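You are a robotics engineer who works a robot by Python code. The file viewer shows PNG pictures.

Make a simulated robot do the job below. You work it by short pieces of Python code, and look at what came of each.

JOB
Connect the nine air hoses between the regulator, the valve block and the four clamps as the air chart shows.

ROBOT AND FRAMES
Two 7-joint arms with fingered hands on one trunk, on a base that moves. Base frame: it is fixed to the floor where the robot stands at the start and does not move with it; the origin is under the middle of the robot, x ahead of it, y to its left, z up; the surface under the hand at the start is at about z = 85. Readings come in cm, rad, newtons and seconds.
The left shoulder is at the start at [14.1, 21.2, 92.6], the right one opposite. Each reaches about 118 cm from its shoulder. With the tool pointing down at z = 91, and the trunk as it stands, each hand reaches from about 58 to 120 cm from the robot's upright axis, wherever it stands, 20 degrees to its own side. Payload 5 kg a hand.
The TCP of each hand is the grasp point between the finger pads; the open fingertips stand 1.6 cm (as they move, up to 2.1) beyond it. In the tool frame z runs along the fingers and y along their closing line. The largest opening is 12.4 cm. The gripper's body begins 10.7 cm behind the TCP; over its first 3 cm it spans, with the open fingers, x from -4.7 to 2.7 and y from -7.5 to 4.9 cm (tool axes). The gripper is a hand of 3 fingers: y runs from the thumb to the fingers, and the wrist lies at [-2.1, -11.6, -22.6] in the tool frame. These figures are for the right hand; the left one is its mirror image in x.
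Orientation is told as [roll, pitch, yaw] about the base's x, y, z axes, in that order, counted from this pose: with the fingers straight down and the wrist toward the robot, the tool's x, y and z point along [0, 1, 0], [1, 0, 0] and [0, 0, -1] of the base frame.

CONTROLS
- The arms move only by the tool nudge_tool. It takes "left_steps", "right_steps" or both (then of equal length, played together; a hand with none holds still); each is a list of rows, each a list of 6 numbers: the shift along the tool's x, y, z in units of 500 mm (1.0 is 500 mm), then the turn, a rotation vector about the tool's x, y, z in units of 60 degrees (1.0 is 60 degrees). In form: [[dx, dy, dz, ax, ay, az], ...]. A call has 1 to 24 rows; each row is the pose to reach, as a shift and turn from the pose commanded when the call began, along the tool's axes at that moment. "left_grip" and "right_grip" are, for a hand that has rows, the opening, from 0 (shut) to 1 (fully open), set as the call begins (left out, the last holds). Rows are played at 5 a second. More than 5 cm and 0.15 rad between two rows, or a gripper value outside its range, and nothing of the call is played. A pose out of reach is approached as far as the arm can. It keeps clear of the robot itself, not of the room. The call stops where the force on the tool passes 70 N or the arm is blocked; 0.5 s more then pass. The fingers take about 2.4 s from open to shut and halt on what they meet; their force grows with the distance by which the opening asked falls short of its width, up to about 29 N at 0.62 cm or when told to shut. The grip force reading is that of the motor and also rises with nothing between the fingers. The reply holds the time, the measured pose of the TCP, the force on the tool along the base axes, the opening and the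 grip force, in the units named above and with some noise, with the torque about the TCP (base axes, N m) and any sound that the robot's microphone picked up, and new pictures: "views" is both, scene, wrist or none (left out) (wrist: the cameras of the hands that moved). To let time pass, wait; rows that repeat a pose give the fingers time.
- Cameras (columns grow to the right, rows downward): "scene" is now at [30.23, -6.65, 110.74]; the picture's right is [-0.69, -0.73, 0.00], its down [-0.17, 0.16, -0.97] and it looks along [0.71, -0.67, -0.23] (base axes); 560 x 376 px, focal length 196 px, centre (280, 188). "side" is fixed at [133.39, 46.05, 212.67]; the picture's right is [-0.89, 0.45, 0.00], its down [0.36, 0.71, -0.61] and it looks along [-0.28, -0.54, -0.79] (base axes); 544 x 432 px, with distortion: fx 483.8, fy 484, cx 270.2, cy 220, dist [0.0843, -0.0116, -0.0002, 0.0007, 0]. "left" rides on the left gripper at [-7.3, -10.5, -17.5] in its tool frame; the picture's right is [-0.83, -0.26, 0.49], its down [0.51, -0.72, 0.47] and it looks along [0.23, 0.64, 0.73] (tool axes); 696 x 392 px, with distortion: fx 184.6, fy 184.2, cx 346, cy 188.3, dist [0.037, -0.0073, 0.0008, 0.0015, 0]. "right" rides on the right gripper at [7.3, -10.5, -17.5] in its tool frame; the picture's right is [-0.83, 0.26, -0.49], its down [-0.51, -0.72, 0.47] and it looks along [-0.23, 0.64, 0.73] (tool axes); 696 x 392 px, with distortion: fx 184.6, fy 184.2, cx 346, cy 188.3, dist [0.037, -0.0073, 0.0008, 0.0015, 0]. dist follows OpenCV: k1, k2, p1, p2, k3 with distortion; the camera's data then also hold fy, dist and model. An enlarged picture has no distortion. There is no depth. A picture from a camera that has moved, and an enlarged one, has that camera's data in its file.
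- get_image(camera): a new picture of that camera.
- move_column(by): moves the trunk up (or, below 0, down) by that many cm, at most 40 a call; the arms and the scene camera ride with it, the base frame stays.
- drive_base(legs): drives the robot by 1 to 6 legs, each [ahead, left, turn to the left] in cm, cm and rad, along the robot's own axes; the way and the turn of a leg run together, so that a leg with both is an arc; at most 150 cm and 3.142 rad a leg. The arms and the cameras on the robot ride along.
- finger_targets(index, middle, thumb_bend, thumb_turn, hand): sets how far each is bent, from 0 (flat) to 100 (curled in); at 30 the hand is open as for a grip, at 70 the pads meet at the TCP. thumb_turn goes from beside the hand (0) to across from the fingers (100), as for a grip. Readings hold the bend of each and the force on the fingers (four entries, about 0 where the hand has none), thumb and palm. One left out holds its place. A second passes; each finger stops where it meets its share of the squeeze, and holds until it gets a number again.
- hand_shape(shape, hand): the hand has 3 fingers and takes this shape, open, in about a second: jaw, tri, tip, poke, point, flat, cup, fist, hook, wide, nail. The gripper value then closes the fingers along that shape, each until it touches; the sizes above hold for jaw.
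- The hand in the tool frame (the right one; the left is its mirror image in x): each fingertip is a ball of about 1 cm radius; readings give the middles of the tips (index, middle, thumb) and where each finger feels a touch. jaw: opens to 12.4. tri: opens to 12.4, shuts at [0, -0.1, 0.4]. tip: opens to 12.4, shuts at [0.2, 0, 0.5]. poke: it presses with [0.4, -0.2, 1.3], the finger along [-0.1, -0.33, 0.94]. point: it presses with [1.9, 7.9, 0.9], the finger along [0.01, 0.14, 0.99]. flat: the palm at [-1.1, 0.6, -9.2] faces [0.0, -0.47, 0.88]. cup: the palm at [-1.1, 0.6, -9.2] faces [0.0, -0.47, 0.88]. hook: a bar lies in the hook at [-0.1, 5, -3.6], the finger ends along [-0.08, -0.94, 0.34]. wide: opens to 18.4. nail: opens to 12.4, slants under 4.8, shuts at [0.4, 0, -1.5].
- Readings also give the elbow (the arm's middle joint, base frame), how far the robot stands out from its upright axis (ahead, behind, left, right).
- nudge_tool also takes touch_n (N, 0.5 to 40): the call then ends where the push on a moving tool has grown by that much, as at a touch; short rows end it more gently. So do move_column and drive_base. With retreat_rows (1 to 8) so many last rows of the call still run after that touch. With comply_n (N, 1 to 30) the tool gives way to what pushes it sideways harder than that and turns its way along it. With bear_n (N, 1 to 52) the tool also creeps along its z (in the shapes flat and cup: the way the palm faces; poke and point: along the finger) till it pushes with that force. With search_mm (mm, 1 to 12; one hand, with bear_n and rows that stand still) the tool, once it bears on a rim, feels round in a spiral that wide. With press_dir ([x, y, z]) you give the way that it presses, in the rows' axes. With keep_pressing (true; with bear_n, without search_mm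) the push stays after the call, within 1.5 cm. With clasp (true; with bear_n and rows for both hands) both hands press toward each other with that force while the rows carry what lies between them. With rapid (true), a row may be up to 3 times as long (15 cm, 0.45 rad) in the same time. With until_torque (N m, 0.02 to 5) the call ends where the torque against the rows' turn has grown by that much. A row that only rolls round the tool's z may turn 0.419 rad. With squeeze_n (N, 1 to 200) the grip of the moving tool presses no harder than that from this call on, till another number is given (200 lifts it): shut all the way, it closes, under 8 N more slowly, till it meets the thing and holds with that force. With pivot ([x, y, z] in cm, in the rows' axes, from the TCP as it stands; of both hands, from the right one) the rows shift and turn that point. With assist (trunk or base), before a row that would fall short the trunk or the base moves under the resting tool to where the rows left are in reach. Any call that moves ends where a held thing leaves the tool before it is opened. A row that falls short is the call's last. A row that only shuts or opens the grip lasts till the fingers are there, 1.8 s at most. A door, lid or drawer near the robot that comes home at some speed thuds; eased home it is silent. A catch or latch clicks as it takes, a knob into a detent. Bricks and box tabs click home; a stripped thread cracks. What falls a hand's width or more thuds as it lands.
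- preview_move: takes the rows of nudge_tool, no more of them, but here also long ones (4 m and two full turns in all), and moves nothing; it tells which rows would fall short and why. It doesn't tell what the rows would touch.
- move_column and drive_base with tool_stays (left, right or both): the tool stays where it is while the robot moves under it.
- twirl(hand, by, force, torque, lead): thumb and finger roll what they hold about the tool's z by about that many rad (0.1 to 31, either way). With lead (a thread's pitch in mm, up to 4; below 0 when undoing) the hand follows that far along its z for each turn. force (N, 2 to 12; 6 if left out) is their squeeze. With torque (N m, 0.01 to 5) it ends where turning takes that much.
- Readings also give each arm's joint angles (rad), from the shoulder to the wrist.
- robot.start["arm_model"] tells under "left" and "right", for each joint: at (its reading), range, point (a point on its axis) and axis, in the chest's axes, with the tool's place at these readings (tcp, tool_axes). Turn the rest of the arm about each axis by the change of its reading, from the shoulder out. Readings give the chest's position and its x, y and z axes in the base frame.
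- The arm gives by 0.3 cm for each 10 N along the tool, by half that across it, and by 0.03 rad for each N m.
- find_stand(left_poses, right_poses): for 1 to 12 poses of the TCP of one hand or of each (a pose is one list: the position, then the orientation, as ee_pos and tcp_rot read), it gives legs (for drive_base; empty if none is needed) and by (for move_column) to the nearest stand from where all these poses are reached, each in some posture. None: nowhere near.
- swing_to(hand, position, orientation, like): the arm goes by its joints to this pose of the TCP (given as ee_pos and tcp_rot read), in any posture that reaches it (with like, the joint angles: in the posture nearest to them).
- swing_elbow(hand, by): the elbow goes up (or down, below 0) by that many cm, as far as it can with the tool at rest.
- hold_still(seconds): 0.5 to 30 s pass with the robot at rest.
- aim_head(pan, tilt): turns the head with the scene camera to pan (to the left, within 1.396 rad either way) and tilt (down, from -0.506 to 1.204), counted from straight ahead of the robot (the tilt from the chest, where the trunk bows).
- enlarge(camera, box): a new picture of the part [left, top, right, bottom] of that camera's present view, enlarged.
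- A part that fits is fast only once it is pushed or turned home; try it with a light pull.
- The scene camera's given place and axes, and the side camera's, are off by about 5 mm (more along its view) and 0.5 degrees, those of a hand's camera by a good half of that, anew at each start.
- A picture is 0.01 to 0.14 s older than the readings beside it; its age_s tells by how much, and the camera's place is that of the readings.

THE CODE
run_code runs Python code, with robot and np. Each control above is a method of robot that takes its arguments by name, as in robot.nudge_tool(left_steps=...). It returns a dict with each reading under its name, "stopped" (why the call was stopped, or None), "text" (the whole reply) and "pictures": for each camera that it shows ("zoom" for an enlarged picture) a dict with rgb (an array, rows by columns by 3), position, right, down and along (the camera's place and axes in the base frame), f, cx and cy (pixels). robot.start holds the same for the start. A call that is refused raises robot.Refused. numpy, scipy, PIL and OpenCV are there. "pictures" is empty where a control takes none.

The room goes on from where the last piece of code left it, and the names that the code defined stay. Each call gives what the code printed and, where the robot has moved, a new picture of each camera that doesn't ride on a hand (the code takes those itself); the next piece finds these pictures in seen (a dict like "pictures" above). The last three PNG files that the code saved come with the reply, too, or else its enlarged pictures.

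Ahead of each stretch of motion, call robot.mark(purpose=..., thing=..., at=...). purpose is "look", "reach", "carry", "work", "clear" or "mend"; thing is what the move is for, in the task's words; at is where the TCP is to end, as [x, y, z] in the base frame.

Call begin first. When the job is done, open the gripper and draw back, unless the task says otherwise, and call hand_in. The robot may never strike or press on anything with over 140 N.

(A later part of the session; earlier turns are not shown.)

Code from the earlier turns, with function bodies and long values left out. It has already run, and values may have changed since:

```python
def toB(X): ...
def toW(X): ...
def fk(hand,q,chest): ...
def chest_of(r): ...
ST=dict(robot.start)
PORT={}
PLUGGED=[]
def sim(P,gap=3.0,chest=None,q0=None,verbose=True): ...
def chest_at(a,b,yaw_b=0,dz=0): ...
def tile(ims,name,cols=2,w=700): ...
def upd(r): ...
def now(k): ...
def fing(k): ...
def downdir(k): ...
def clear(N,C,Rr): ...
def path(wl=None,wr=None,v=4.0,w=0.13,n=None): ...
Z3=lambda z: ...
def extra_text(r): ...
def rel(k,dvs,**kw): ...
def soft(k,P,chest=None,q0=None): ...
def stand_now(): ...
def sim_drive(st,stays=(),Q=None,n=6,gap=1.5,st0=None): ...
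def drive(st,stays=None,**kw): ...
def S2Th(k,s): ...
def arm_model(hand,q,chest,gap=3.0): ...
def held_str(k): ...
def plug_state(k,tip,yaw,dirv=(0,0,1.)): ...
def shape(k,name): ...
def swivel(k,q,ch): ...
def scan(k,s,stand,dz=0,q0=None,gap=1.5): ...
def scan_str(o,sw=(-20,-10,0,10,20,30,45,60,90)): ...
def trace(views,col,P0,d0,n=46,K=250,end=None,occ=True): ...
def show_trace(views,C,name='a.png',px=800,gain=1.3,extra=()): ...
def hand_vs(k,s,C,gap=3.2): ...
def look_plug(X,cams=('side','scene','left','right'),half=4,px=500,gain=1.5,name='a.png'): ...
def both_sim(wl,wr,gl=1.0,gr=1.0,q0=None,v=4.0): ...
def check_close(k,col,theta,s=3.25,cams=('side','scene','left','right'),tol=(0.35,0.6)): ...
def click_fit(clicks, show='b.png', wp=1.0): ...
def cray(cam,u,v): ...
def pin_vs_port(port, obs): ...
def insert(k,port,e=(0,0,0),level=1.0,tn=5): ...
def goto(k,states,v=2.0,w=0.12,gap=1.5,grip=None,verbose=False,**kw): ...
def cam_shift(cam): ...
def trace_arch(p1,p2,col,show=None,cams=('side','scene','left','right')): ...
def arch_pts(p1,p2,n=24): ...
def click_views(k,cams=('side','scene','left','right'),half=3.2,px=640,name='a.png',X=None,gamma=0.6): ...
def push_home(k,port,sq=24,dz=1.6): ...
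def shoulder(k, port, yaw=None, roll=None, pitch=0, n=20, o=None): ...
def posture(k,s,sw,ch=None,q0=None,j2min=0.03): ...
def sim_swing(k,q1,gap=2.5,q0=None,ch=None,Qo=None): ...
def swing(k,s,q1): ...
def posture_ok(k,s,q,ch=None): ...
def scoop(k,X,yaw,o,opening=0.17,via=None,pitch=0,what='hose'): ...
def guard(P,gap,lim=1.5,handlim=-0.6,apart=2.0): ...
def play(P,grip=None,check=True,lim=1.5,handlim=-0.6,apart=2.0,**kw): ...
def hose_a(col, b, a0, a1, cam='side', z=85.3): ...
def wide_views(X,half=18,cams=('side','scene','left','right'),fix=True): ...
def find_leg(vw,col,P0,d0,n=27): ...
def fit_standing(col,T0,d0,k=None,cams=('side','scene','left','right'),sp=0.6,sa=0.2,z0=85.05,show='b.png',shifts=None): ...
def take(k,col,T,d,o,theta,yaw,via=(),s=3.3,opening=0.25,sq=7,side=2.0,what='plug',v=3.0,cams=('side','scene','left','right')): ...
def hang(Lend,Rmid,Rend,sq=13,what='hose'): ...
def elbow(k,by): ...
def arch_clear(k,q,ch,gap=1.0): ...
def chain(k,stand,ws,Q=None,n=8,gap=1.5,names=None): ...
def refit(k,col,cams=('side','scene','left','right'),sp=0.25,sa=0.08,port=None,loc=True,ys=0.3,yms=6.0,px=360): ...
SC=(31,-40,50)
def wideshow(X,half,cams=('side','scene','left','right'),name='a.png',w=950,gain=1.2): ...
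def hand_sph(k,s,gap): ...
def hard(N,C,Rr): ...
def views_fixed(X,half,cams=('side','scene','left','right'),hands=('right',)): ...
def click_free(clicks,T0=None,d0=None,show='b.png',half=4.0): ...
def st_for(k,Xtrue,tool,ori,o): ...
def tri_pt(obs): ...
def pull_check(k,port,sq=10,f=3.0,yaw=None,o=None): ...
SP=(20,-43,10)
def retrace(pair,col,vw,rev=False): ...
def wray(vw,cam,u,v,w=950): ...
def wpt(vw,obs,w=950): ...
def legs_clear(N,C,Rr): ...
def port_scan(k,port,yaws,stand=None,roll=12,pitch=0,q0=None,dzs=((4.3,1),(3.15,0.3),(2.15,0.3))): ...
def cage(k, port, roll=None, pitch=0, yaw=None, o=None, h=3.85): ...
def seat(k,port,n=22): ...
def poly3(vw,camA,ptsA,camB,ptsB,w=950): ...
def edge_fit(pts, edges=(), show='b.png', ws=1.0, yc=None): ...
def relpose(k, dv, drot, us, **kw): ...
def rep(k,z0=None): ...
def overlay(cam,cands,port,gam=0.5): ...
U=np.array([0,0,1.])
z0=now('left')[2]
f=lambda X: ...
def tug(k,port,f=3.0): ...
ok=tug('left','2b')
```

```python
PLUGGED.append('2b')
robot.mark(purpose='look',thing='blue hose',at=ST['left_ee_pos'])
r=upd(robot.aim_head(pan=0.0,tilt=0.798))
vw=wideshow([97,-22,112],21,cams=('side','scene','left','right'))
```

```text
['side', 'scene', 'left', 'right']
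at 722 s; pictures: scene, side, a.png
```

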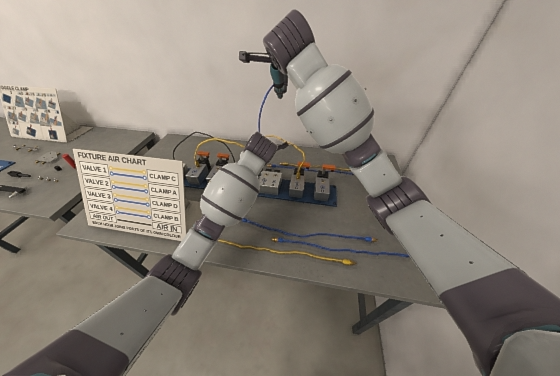

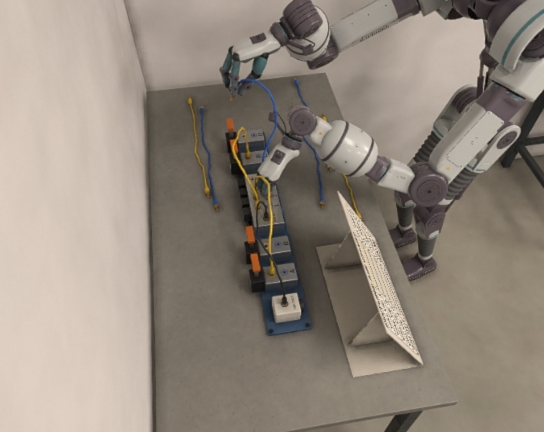

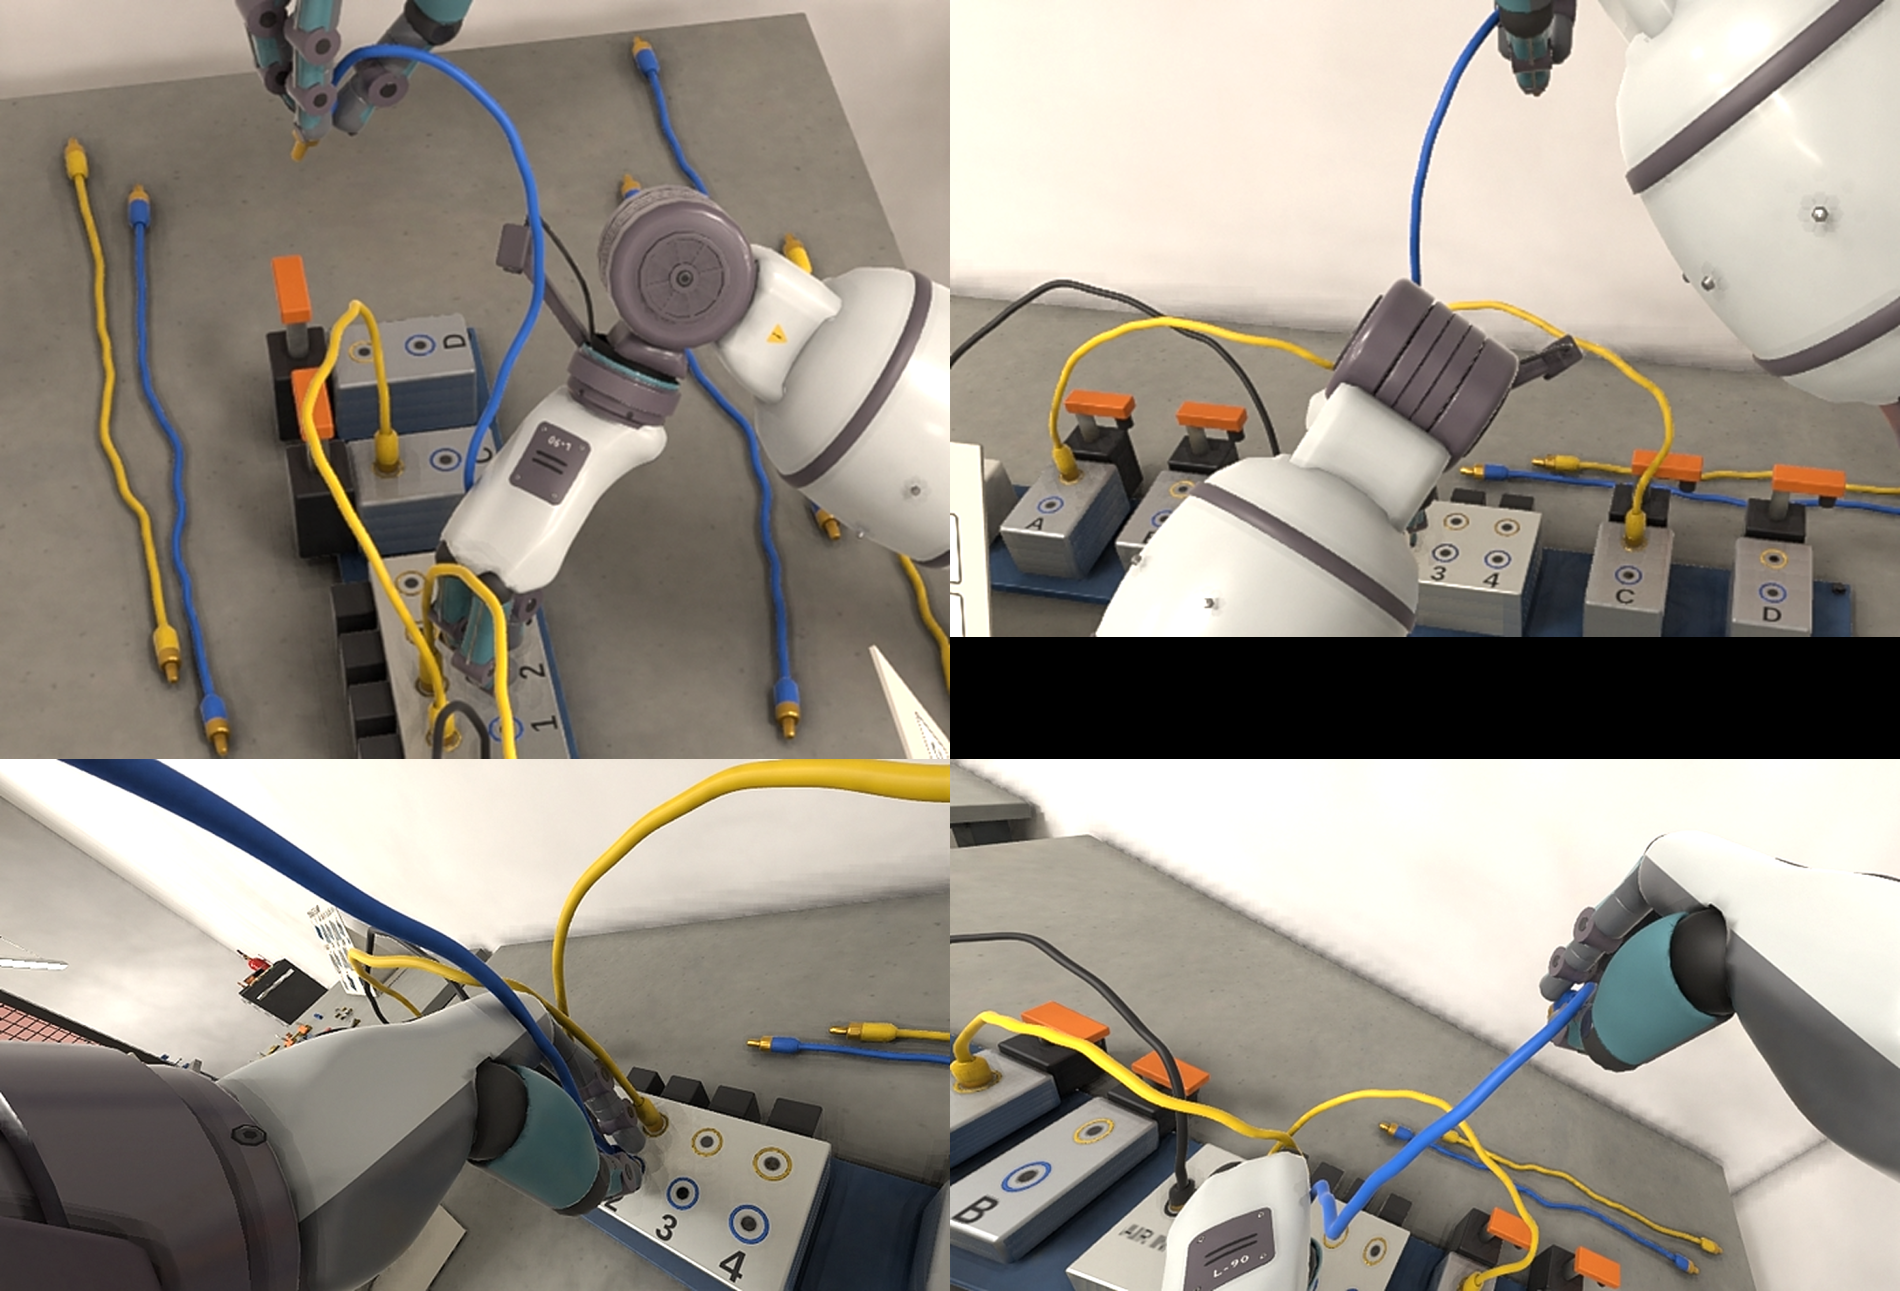

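```python
print(SC,SP,stand_now())
```

```text
(31, -40, 50) (20, -43, 10) [ 20.28 -42.05  10.13]
at 722 s; pictures: none, as the robot has not moved
```

```python
sL=now('left'); sR=now('right')
wl=[sL+np.array([-0.7,-0.3,1.8,-1,-2,0]), sL+np.array([-4,0.8,4.5,-3,-8,-3]), np.array([83,-19,101,-4,-20,36]), np.array([67.5,-24,100,0,-32,30])]
for zr,pt in ((115.5,-2),(120,-10),(124,-16)):
    print('---',zr)
    wr=[sR+np.array([0,0,0,0,0,0.5]),sR+np.array([0.3,0,-0.3,0,0,2]), np.array([106,-27,(sR[2]+zr)/2,5,(sR[4]+pt)/2,22]), np.array([107.5,-26.5,zr,7,pt,46])]
    P,Q=both_sim(wl,wr,2.0,0.5,v=3.5)
    Q2=sim_drive(SC,stays=('right',),Q=Q)
    print('swivel',swivel('right',Q2['right'],chest_at(*SC)))
```

```text
--- 115.5
 sim left N 13 | near 0.0 mtip plug2b 0 | chart 10.9 fa19 0 | ikerr 0.00 lim 0.03 q [ 0.51  0.5  -0.96  2.49 -0.72 -1.82  1.06] elbow [28.45  1.09 92.42]
 sim right N 13 | near 18.8 el2 table 4 | chart 34.8 cam 0 | ikerr 0.00 lim 0.38 q [ 1.38  0.21 -0.58  1.25  0.88 -1.46 -0.  ] elbow [ 71.78 -62.94 116.15]
 arms apart 9.4 wr1 fa14 2
  arches left -0.4 MCP 2y-Ay 0
  arches right 6.4 ttip 1y-Cy 12
 drive left near 8.7 tip CHART | chart 8.7 tip | lim 0.03 e 0.0 q [ 0.51  0.5  -0.96  2.49 -0.72 -1.82  1.06] el [10 -2 92] S [ 55.7   4.1 100.    0.  -32.   69.9]
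 drive right near 14.6 el1 wallR | chart 36.0 tip | lim 0.42 e 0.0 q [ 0.49  1.04  0.26  2.04  1.08 -1.55  0.41] el [ 87 -72 112] S [107.5 -26.5 115.5   7.   -2.   46. ]
 apart 20.5
swivel 49.29053448126862
--- 120
 sim left N 12 | near 0.0 mtip plug2b 0 | chart 10.9 fa19 0 | ikerr 0.00 lim 0.03 q [ 0.51  0.5  -0.96  2.49 -0.72 -1.82  1.06] elbow [28.45  1.09 92.42]
 sim right N 12 | near 18.9 el2 table 3 | chart 34.8 cam 0 | ikerr 0.00 lim 0.38 q [ 1.37  0.24 -0.55  1.35  0.9  -1.39  0.02] elbow [ 71.62 -64.72 115.87]
 arms apart 9.4 wr1 fa14 2
  arches left -0.4 MCP 2y-Ay 0
  arches right 10.6 ttip 1y-Cy 11
 drive left near 8.7 tip CHART | chart 8.7 tip | lim 0.03 e 0.0 q [ 0.51  0.5  -0.96  2.49 -0.72 -1.82  1.06] el [10 -2 92] S [ 55.7   4.1 100.    0.  -32.   69.9]
 drive right near 13.7 el1 wallR | chart 36.8 tip | lim 0.41 e 0.0 q [ 0.45  1.04  0.35  2.1   1.07 -1.49  0.41] el [ 87 -72 112] S [107.5 -26.5 120.    7.  -10.   46. ]
 apart 21.6
swivel 47.22083512394049
--- 124
 sim left N 12 | near 0.0 mtip plug2b 0 | chart 10.9 fa19 0 | ikerr 0.00 lim 0.03 q [ 0.51  0.5  -0.96  2.49 -0.72 -1.82  1.06] elbow [28.45  1.09 92.42]
 sim right N 12 | near 18.9 el2 table 3 | chart 34.8 cam 0 | ikerr 0.00 lim 0.38 q [ 1.38  0.26 -0.52  1.41  0.91 -1.34  0.03] elbow [ 71.66 -65.72 116.12]
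 arms apart 9.4 wr1 fa14 2
  arches left -0.4 MCP 2y-Ay 0
  arches right 14.4 ttip 1y-Cy 11
 drive left near 8.7 tip CHART | chart 8.7 tip | lim 0.03 e 0.0 q [ 0.51  0.5  -0.96  2.49 -0.72 -1.82  1.06] el [10 -2 92] S [ 55.7   4.1 100.    0.  -32.   69.9]
 drive right near 13.8 el1 wallR | chart 38.0 tip | lim 0.38 e 0.0 q [ 0.46  1.03  0.41  2.14  1.06 -1.46  0.41] el [ 87 -72 112] S [107.5 -26.5 124.    7.  -16.   46. ]
 apart 22.2
swivel 44.67144985213348
at 722 s; pictures: none, as the robot has not moved
```

```python
zr,pt=122,-13
wr=[sR+np.array([0,0,0,0,0,0.5]),sR+np.array([0.3,0,-0.3,0,0,2]), np.array([106,-27,(sR[2]+zr)/2,5,(sR[4]+pt)/2,22]), np.array([107.5,-26.5,zr,7,pt,46])]
robot.mark(purpose='clear',thing='blue plug in valve 2',at=S2Th('left',wl[-1])[0].tolist())
r=rel('left',[np.array([-0.15,-0.2,-0.1]),np.array([-0.3,-0.35,-0.05])],left_grip=0.16); fing('left')
P=path(wl=wl,wr=wr,v=3.0); r=play(P); print(extra_text(r)); fing('left'); fing('right')
vw=wideshow([99,-22,108],21,cams=('side','scene','right'))
```

```text
> stops so far: 1
left S [ 96.25 -18.56  93.74  -4.81  -2.92  48.29] gap 2.01 grip 0.0 tips [-1.3, 2.13, 0.45] [0.01, -2.11, 0.27] ff 0.0 0.1 touch None F [-0.2, 0.5, -0.4]
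stops so far: 1
left S [ 67.92 -23.75 100.03  -0.29 -31.86  29.84] gap 2.11 grip 0.1 tips [-1.25, 1.92, 0.56] [0.07, -1.99, 0.29] ff 0.0 0.1 touch None F [0.2, 0.7, 0.0]
right S [107.37 -26.6  121.86   7.45 -12.89  45.82] gap 0.03 grip 5.8 tips [1.29, 0.64, 0.6] [0.11, -1.47, 0.48] ff 5.5 7.5 touch [[0.72, 0.37, 0.62], [-0.52, 0.4, 0.72], [0.01, -0.62, 0.44]] F [0.6, 0.0, 0.0]
['side', 'scene', 'right']
at 726 s; pictures: scene, side, a.png
```

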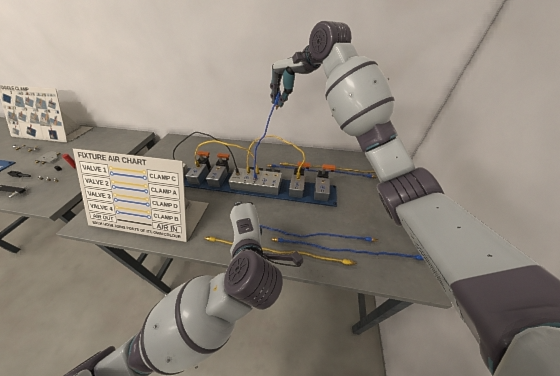

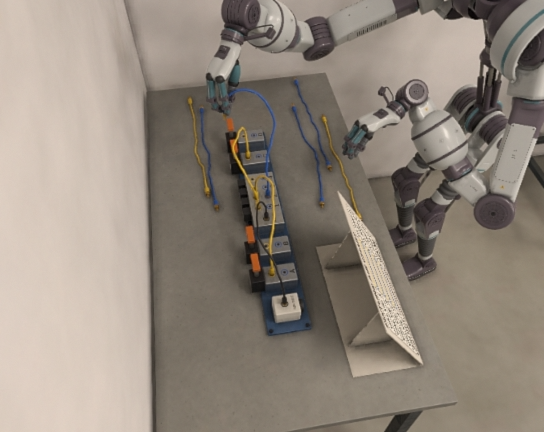

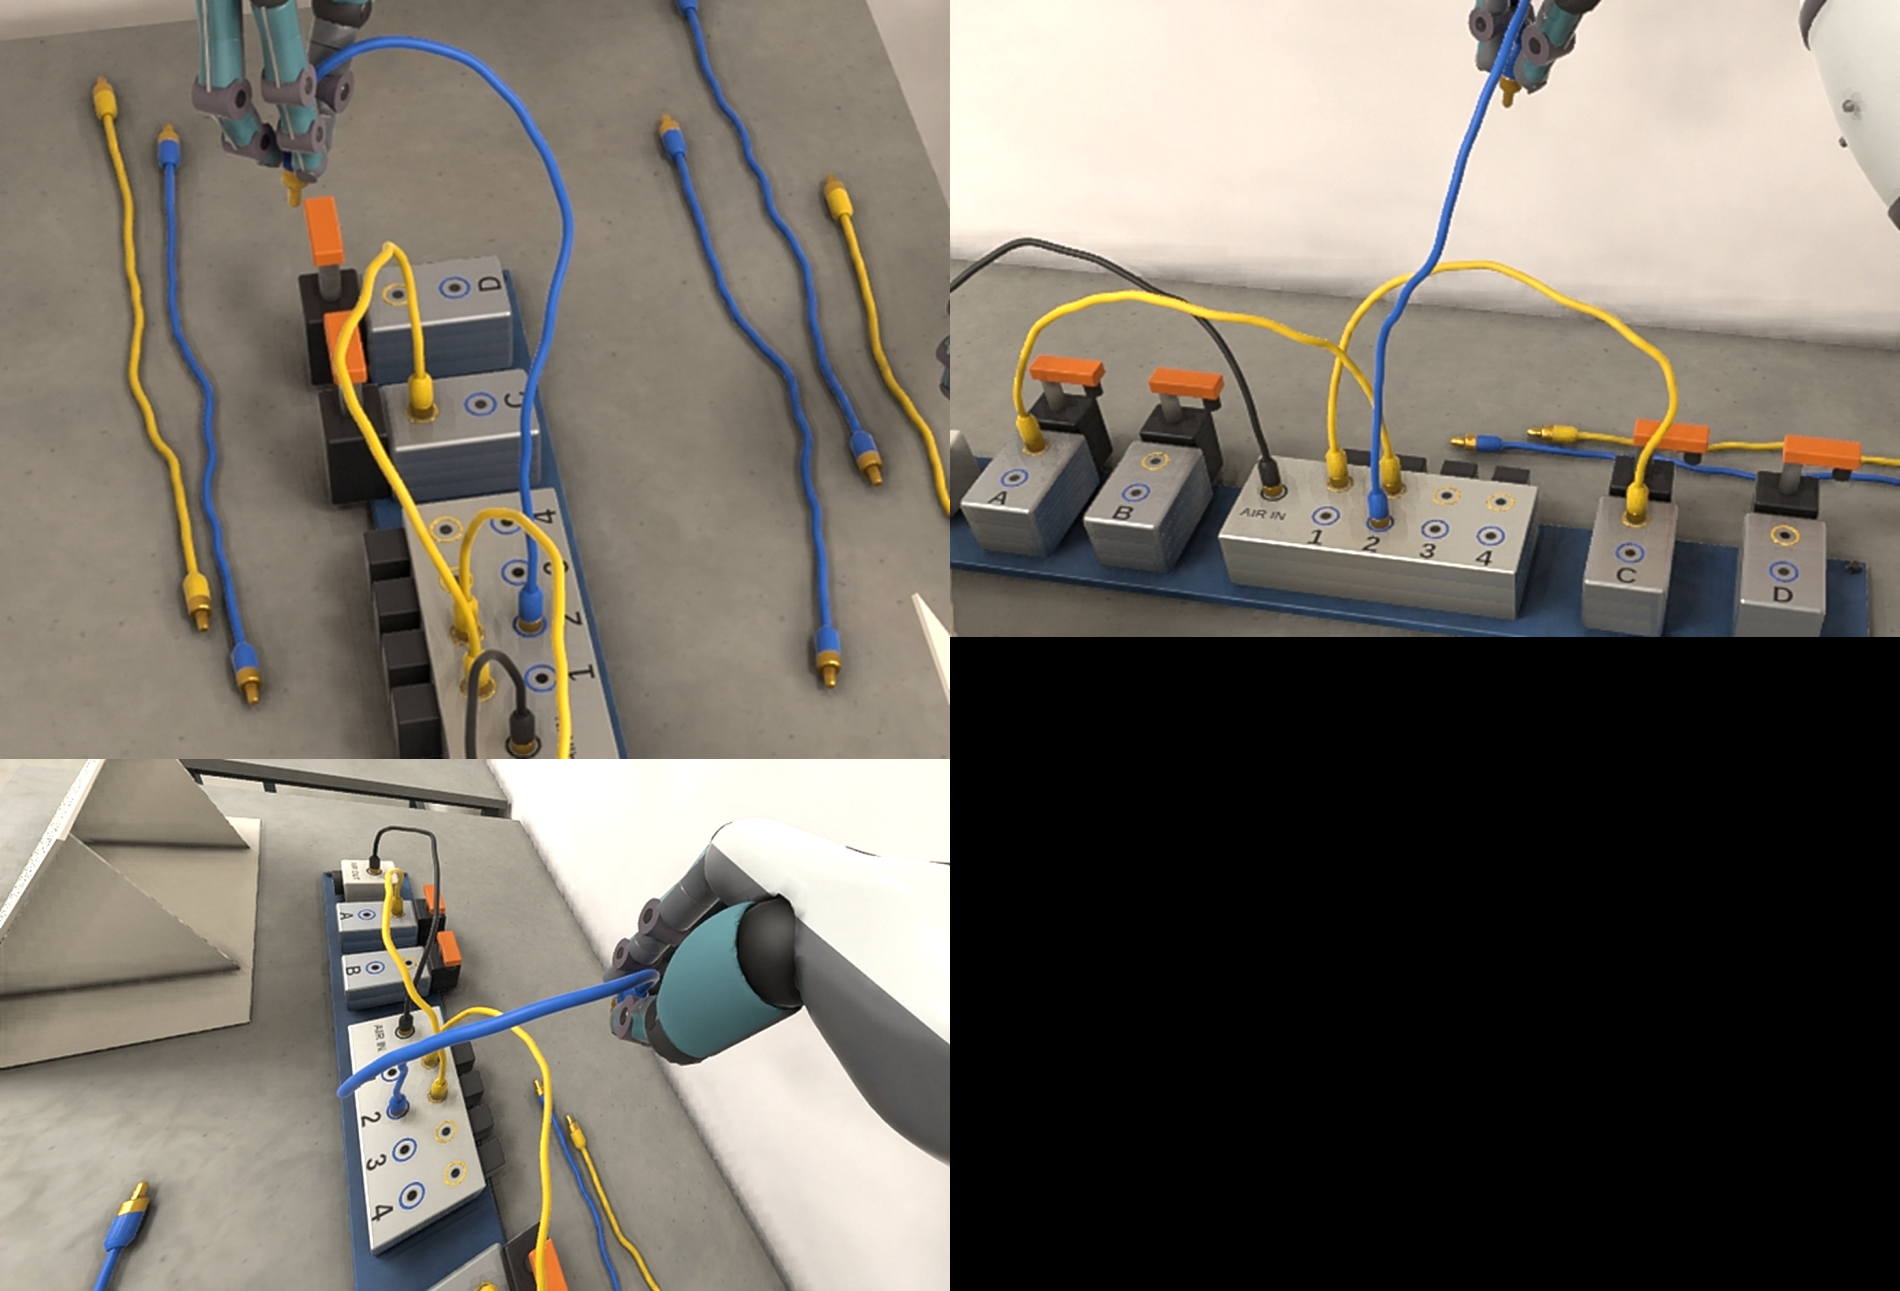

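```python
vwa=wide_views(np.array([100,-5,103.]),30,('side','scene','right'))
C=retrace(('2y','Ay'),'y',vwa); print(np.round(C[::5],1))
click_views('right',cams=('side','scene','right'))
print(held_str('right'),ST['right_fingertips'])
```

```text
('2y', 'Ay') apex [ 97.4  -4.5 108.5] a range [ 97.  100.7]
[[100.5 -18.   94.4]
 [100.3 -17.7  99.4]
 [ 99.6 -15.6 103.8]
 [ 97.9 -12.  106.8]
 [ 97.   -7.4 108.1]
 [ 97.8  -2.5 108.3]
 [ 98.4   2.2 106.8]
 [ 99.5   6.2 104. ]
 [100.6   9.3 100.4]
 [100.4  11.3  95.8]]
right ports [] shift [0. 0. 0.] | vs cmd [-0.35 -0.11 -0.18]
scene ports ['Dy', 'Db', 'Cb', 'By', 'Bb', 'Ab', '4y', '4b', '3y', '3b', '1b'] shift [-0.02  0.06  0.  ]
['side', 'scene', 'right']
in hand: theta 70.9 yawmis -4.4 pinch at 3.20 offset [-0.  0.  0.] [[1.29, 0.64, 0.6], [-1.27, 0.75, 0.51], [0.11, -1.47, 0.48]]
at 726 s; pictures: a.png
```

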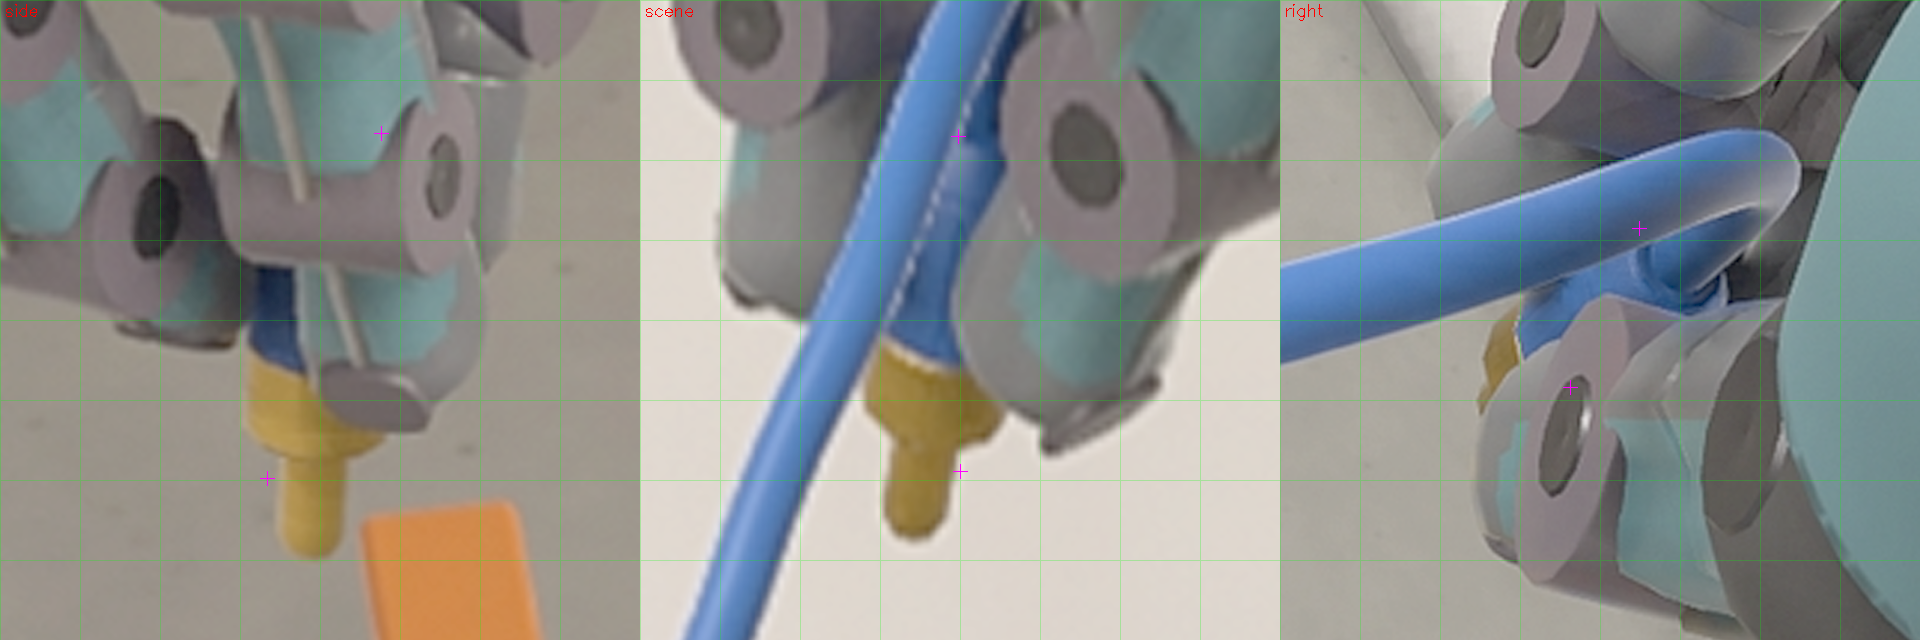

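```python
T,d=edge_fit([('side',0.33,311,526),('scene',0.33,275,508),('right',4.5,398,270)],[('side',0.72,246,395,None),('side',0.74,250,280,None),('side',0.72,388,435,None),('scene',0.72,225,395,None),('scene',0.72,365,415,None),('scene',0.74,365,175,None),('right',0.72,205,345,None),('right',0.74,250,290,2.05)],ws=0.5)
Q2=sim_drive(SC,stays=('right',))
```

```text
right tip [107.94 -26.05 118.41] dir [-0.19 -0.18  0.97] elev 74.9 az -136.1 | in hand: theta 82.2 yawmis -2.3 pinch at 3.54 offset [-0.14  0.04 -0.02] | sd [0.04 0.03 0.05] chi 120.6
 drive left near 8.4 tip CHART | chart 8.4 tip | lim 0.03 e 0.0 q [ 0.46  0.47 -0.9   2.48 -0.72 -1.77  1.02] el [ 9 -4 91] S [ 55.8   4.5 100.   -0.4 -31.9  69.7]
 drive right near 14.3 el1 wallR | chart 37.3 tip | lim 0.39 e 0.0 q [ 0.47  1.01  0.39  2.12  1.06 -1.5   0.4 ] el [ 86 -72 111] S [107.3 -26.7 121.7   7.4 -12.8  45.7]
 apart 21.9
at 726 s; pictures: b.png
```

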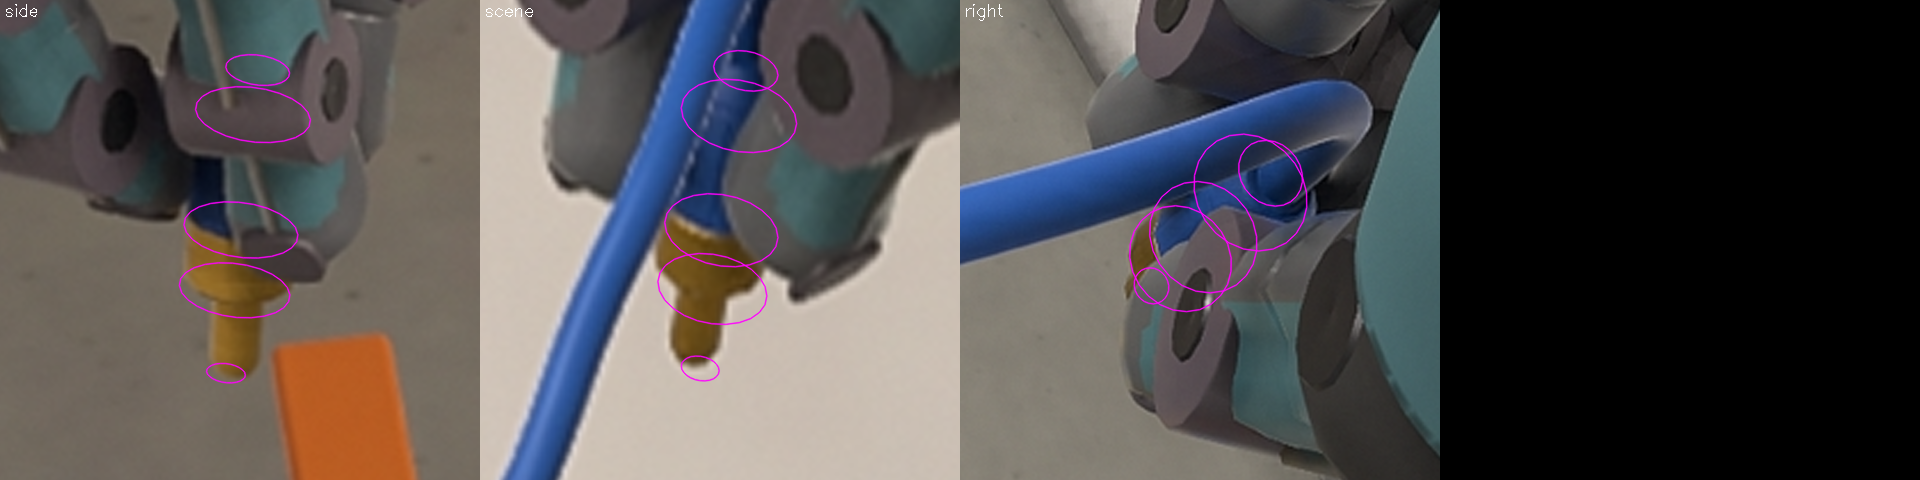

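```python
def pscan(k,port,yaws,stand,sw=(40,55,70,85),roll=6,pitch=0,dz=2.8,q0=None):
    ch=chest_at(*stand); sg=1 if k=='right' else -1
    for yaw in yaws:
        s=np.r_[PORT[port]+Z3(dz),sg*roll,pitch,yaw]; out=scan(k,s,stand,q0=q0,gap=0.5); done=set()
        for w_ in sw:
            j=int(np.argmin([abs(o[0]-w_) for o in out]))
            if j in done: continue
            done.add(j); o=out[j]; M=arm_model(k,o[3],ch,0.5); c=clear(*M); lo,hi=legs_clear(*M); el=toB(fk(k,o[3],ch)[2][3])
            print('yaw',yaw,'sw %.0f lim %.2f'%(o[0],o[2]),'near',c[0],'chart',c[1],'lo',lo,'hi',hi,'el',np.round(el).astype(int))
pscan('right','Ab',(40,55,70,85,100,120),SC,q0=Q2['right'],sw=(45,65,85))
```

```text
yaw 40 sw 46 lim 0.62 near (0.3, 'mDIP', 'plugAy') chart (2.0, 'cam') lo (-0.3, 'mmid', '2y-Ay') hi (-0.3, 'palm1', 'IN-OUT') el [ 86 -42 104]
yaw 40 sw 63 lim 0.72 near (0.3, 'mDIP', 'plugAy') chart (2.0, 'cam') lo (-0.3, 'mmid', '2y-Ay') hi (-0.3, 'palm1', 'IN-OUT') el [ 91 -44 111]
yaw 40 sw 86 lim 0.89 near (0.3, 'mDIP', 'plugAy') chart (2.0, 'cam') lo (-0.3, 'mmid', '2y-Ay') hi (-0.3, 'palm1', 'IN-OUT') el [ 95 -43 123]
yaw 55 sw 47 lim 0.73 near (0.5, 'mDIP', 'plugAy') chart (3.2, 'cam') lo (0.3, 'mDIP', '2y-Ay') hi (-0.7, 'palm1', 'IN-OUT') el [ 87 -43 105]
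yaw 55 sw 63 lim 0.86 near (0.5, 'mDIP', 'plugAy') chart (3.2, 'cam') lo (0.3, 'mDIP', '2y-Ay') hi (-0.7, 'palm1', 'IN-OUT') el [ 91 -45 112]
yaw 55 sw 87 lim 0.92 near (0.5, 'mDIP', 'plugAy') chart (3.2, 'cam') lo (0.3, 'mDIP', '2y-Ay') hi (-0.7, 'palm1', 'IN-OUT') el [ 96 -45 123]
yaw 70 sw 42 lim 0.74 near (0.8, 'mtip', 'plugAy') chart (5.1, 'cam') lo (0.9, 'mDIP', '2y-Ay') hi (-1.8, 'fa14', '2y-Ay') el [ 86 -42 104]
yaw 70 sw 64 lim 0.95 near (0.8, 'mtip', 'plugAy') chart (5.1, 'cam') lo (0.9, 'mDIP', '2y-Ay') hi (-1.0, 'palm1', 'IN-OUT') el [ 92 -45 112]
yaw 70 sw 83 lim 0.98 near (0.8, 'mtip', 'plugAy') chart (5.1, 'cam') lo (0.9, 'mDIP', '2y-Ay') hi (-1.0, 'palm1', 'IN-OUT') el [ 95 -45 121]
yaw 85 sw 43 lim 0.74 near (1.1, 'mtip', 'plugAy') chart (7.7, 'cam') lo (1.5, 'mDIP', '2y-Ay') hi (-2.8, 'fa14', '2y-Ay') el [ 86 -41 105]
yaw 85 sw 65 lim 0.97 near (1.1, 'mtip', 'plugAy') chart (7.7, 'cam') lo (1.5, 'mDIP', '2y-Ay') hi (-1.0, 'palm1', 'IN-OUT') el [ 92 -44 113]
yaw 85 sw 84 lim 1.07 near (1.1, 'mtip', 'plugAy') chart (7.7, 'cam') lo (1.5, 'mDIP', '2y-Ay') hi (-1.0, 'palm1', 'IN-OUT') el [ 95 -44 122]
yaw 100 sw 43 lim 0.68 near (1.5, 'mtip', 'plugAy') chart (10.8, 'cam') lo (1.9, 'mtip', '2y-Ay') hi (-3.0, 'fa14', '2y-Ay') el [ 87 -39 107]
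yaw 100 sw 65 lim 0.91 near (1.5, 'mtip', 'plugAy') chart (10.8, 'cam') lo (1.9, 'mtip', '2y-Ay') hi (-1.3, 'flange', 'IN-OUT') el [ 92 -42 114]
yaw 100 sw 84 lim 1.13 near (1.5, 'mtip', 'plugAy') chart (10.8, 'cam') lo (1.9, 'mtip', '2y-Ay') hi (-1.3, 'flange', 'IN-OUT') el [ 95 -43 122]
yaw 120 sw 43 lim 0.55 near (1.5, 'ttip', 'plugAy') chart (14.6, 'fa14') lo (1.1, 'tMCP', '2y-Ay') hi (-2.7, 'fa19', '2y-Ay') el [ 87 -36 109]
yaw 120 sw 65 lim 0.76 near (1.5, 'ttip', 'plugAy') chart (14.9, 'MCP') lo (1.1, 'tMCP', '2y-Ay') hi (-2.2, 'thenar', '2y-Ay') el [ 92 -38 116]
yaw 120 sw 85 lim 0.93 near (1.5, 'ttip', 'plugAy') chart (14.9, 'MCP') lo (1.1, 'tMCP', '2y-Ay') hi (-2.2, 'thenar', '2y-Ay') el [ 94 -39 123]
at 726 s; pictures: none, as the robot has not moved
```

```python
robot.mark(purpose='carry',thing='blue hose to clamp A',at=ST['right_ee_pos'])
r=drive(SC,stays='right'); fing('right')
q=np.array(ST['right_joint angles']); print('swivel',swivel('right',q,chest_of(ST)),toB(ST['right_elbow']))
```

```text
t 732.6 stopped None base [17.39, -47.79, 0.555] chest [19.18, -46.95, 134.66] bow 15.3
  left tcpB [ 56.28   3.79 100.27] F [0.2, 0.1, -1.1] gap 2.11 grip 0.1 elbowB [ 9.8  -3.3  91.19] q [ 0.46  0.47 -0.9   2.48 -0.72 -1.77  1.02]
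  right tcpB [107.46 -28.29 122.1 ] F [-0.2, 1.0, 0.6] gap 0.03 grip 5.7 elbowB [ 85.63 -71.14 109.65] q [ 0.5   0.97  0.39  2.12  1.04 -1.53  0.36]
  > stops so far: 1
stand [ 30.65 -40.59  48.86]
right S [107.67 -28.   121.75   7.28 -12.95  45.31] gap 0.03 grip 5.7 tips [1.29, 0.64, 0.6] [-0.04, -1.41, 0.42] ff 6.8 7.8 touch [[0.66, 0.43, 0.68], [-0.59, 0.37, 0.77], [0.03, -0.63, 0.41]] F [-0.2, 1.0, 0.6]
swivel 41.30866308682672 [ 85.63 -71.14 109.65]
at 733 s; pictures: scene, side
```

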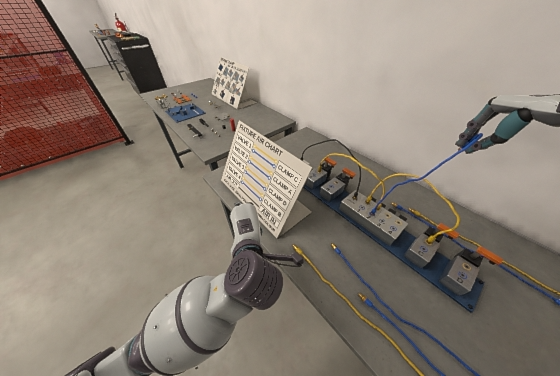

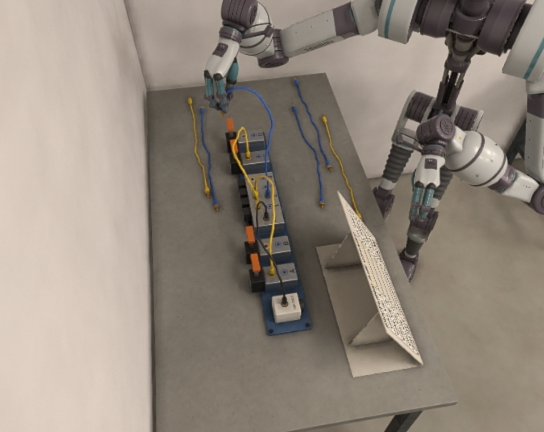

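```python
W1=np.array([100,-7,118,6,-8,64])
P=path(wr=[np.array([104,-18,121,7,-11,54]),W1],v=3.0); Q=sim(P,gap=0.5); soft('right',P); print('sw',swivel('right',Q['right'],chest_of(ST)))
robot.mark(purpose='carry',thing='blue hose to clamp A',at=toW(PORT['Ab']+Z3(4.6)).tolist())
r=play(P); fing('right'); q=np.array(ST['right_joint angles']); print('swivel',swivel('right',q,chest_of(ST)),toB(ST['right_elbow']))
hov=plug_state('right',PORT['Ab']+Z3(1.2),85); print(np.round(hov,1))
wr=[np.array([96,4,113,4,-4,78]),hov+np.array([-2.2,0,8,-3,0,0]),hov+np.array([-1.0,0,3,-1,0,0]),hov]
P=path(wr=wr,v=2.8); Q=sim(P,gap=0.5); soft('right',P); print('sw',swivel('right',Q['right'],chest_of(ST)))
```

```text
sim right N 9 | near 10.7 el2 blkD 8 | chart 19.7 tip 8 | ikerr 0.00 lim 0.40 q [ 0.96  0.81 -0.23  1.98  1.   -1.52  0.32] elbow [ 90.88 -55.77 110.42]
 arms apart 30.4 wr1 ua2 8
  arches right 8.7 ttip 2y-Ay 8
sw 43.574094591775975
right S [100.18  -6.96 117.81   6.02  -7.96  63.81] gap 0.03 grip 6.2 tips [1.45, 0.73, 0.63] [-0.04, -1.41, 0.42] ff 7.4 7.6 touch [[0.67, 0.45, 0.57], [-0.64, 0.43, 0.68], [-0.01, -0.55, 0.34]] F [0.7, 0.0, -0.3]
swivel 43.00588850281828 [ 90.71 -55.31 110.33]
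[96.7 11.5 95.9  7.8  2.3 85. ]
 sim right N 14 | near 1.7 mtip plugAy 13 | chart 9.0 cam 12 | ikerr 0.00 lim 0.48 q [ 1.07  0.47 -0.55  1.41  0.99 -1.34 -0.14] elbow [ 86.38 -39.81 106.31]
 arms apart 23.7 cam ua1 12
  arches right -1.6 fa14 2y-Ay 13
sw 41.41736897003416
at 735 s; pictures: scene, side
```

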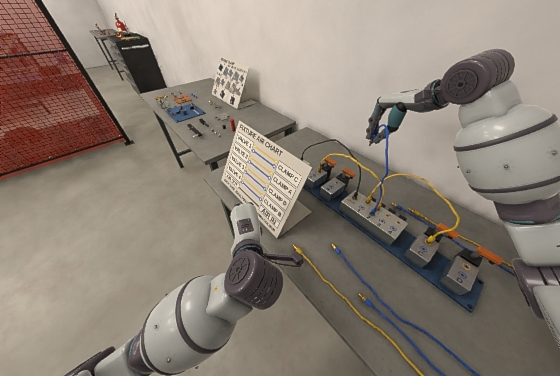

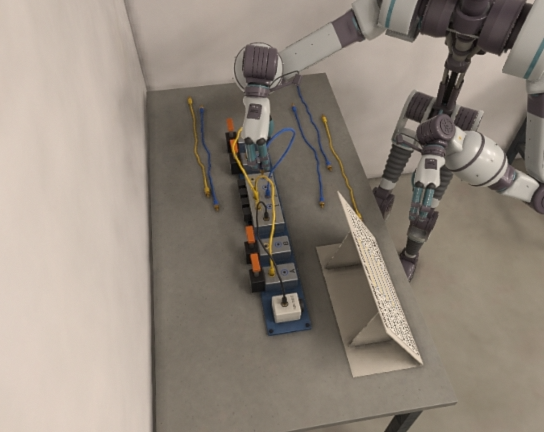

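```python
elbow('right',19)
P=path(wr=wr,v=2.8); Q=sim(P,gap=0.5); soft('right',P); print('sw',swivel('right',Q['right'],chest_of(ST)))
vw=wideshow([96,-8,108],19,cams=('side','scene','right'))
```

```text
elbow  [ 1.48  1.2  -1.05  1.98  1.24 -1.06  0.55] [ 94.94 -65.41 129.25] sw 78
 sim right N 14 | near 1.7 mtip plugAy 13 | chart 9.0 cam 12 | ikerr 0.00 lim 0.55 q [ 1.4   0.71 -1.2   1.41  1.36 -0.99  0.02] elbow [ 94.1  -43.65 119.03]
 arms apart 28.3 wr1 ua2 13
  arches right -1.4 mMCP IN-OUT 13
sw 74.54509445753482
['side', 'scene', 'right']
at 737 s; pictures: scene, side, a.png
```

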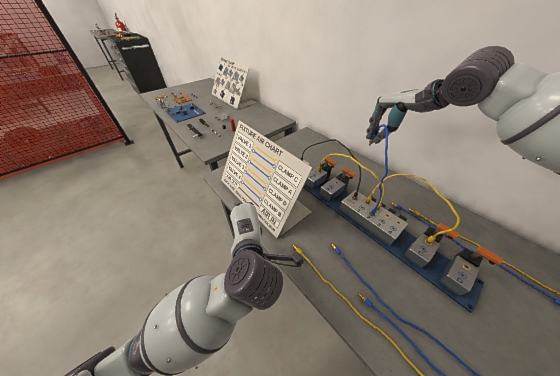

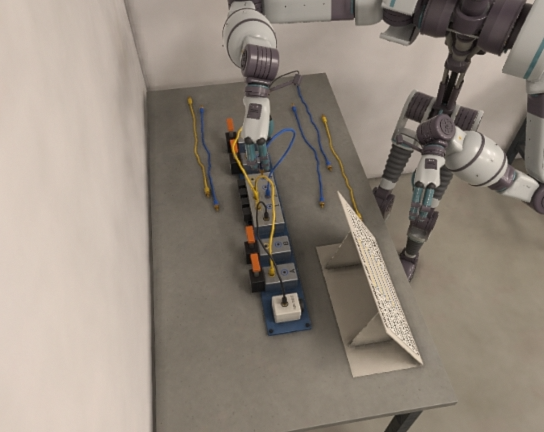

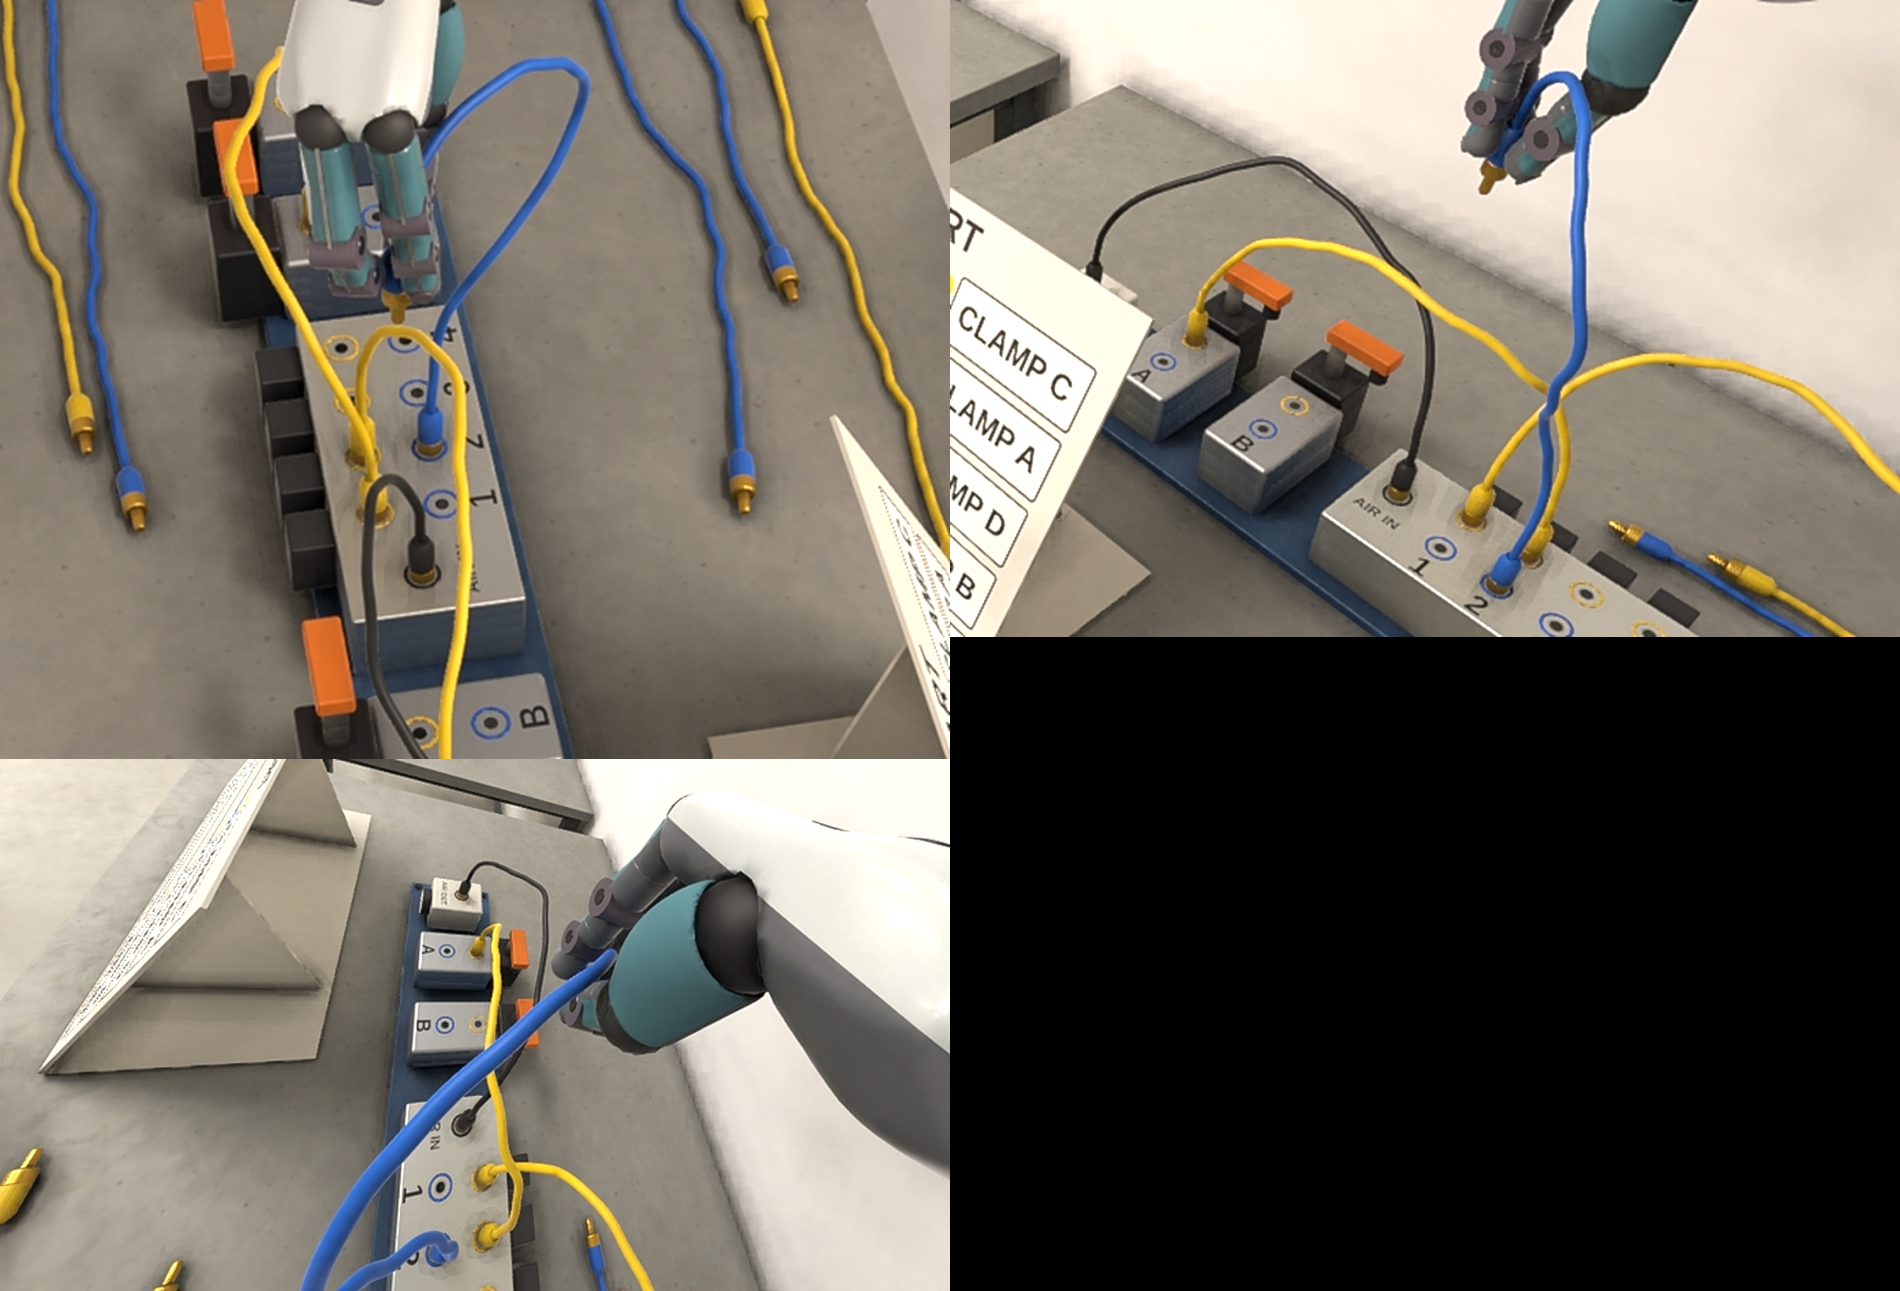

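```python
robot.mark(purpose='carry',thing='blue hose to clamp A',at=S2Th('right',hov)[0].tolist())
r=play(P); print(extra_text(r)); fing('right'); print(ST['right_fingertips'])
click_views('right',cams=('side','scene','right'),X=PORT['Ab']+Z3(2.6))
```

```text
stops so far: 1
right S [96.58 11.48 96.03  7.91  2.35 85.07] gap 0.03 grip 9.2 tips [1.28, 0.44, 0.46] [-0.11, -1.53, 0.4] ff 12.2 12.0 touch [[0.56, 0.15, 0.15], [-0.63, 0.29, 0.64], [-0.11, -0.8, 0.42]] F [-0.3, 0.9, -0.5]
[[1.28, 0.44, 0.46], [-1.27, 0.74, 0.48], [-0.11, -1.53, 0.4]]
right ports ['By', 'Bb'] shift [-0.23  0.23 -0.1 ] | vs cmd [-0.48  0.21  0.18]
scene ports ['Dy', 'Db', 'Cb', 'By', 'Bb', 'Ab', '4y', '4b', '3y', '3b', '1b'] shift [-0.1   0.49 -0.1 ]
['side', 'scene', 'right']
at 740 s; pictures: scene, side, a.png
```

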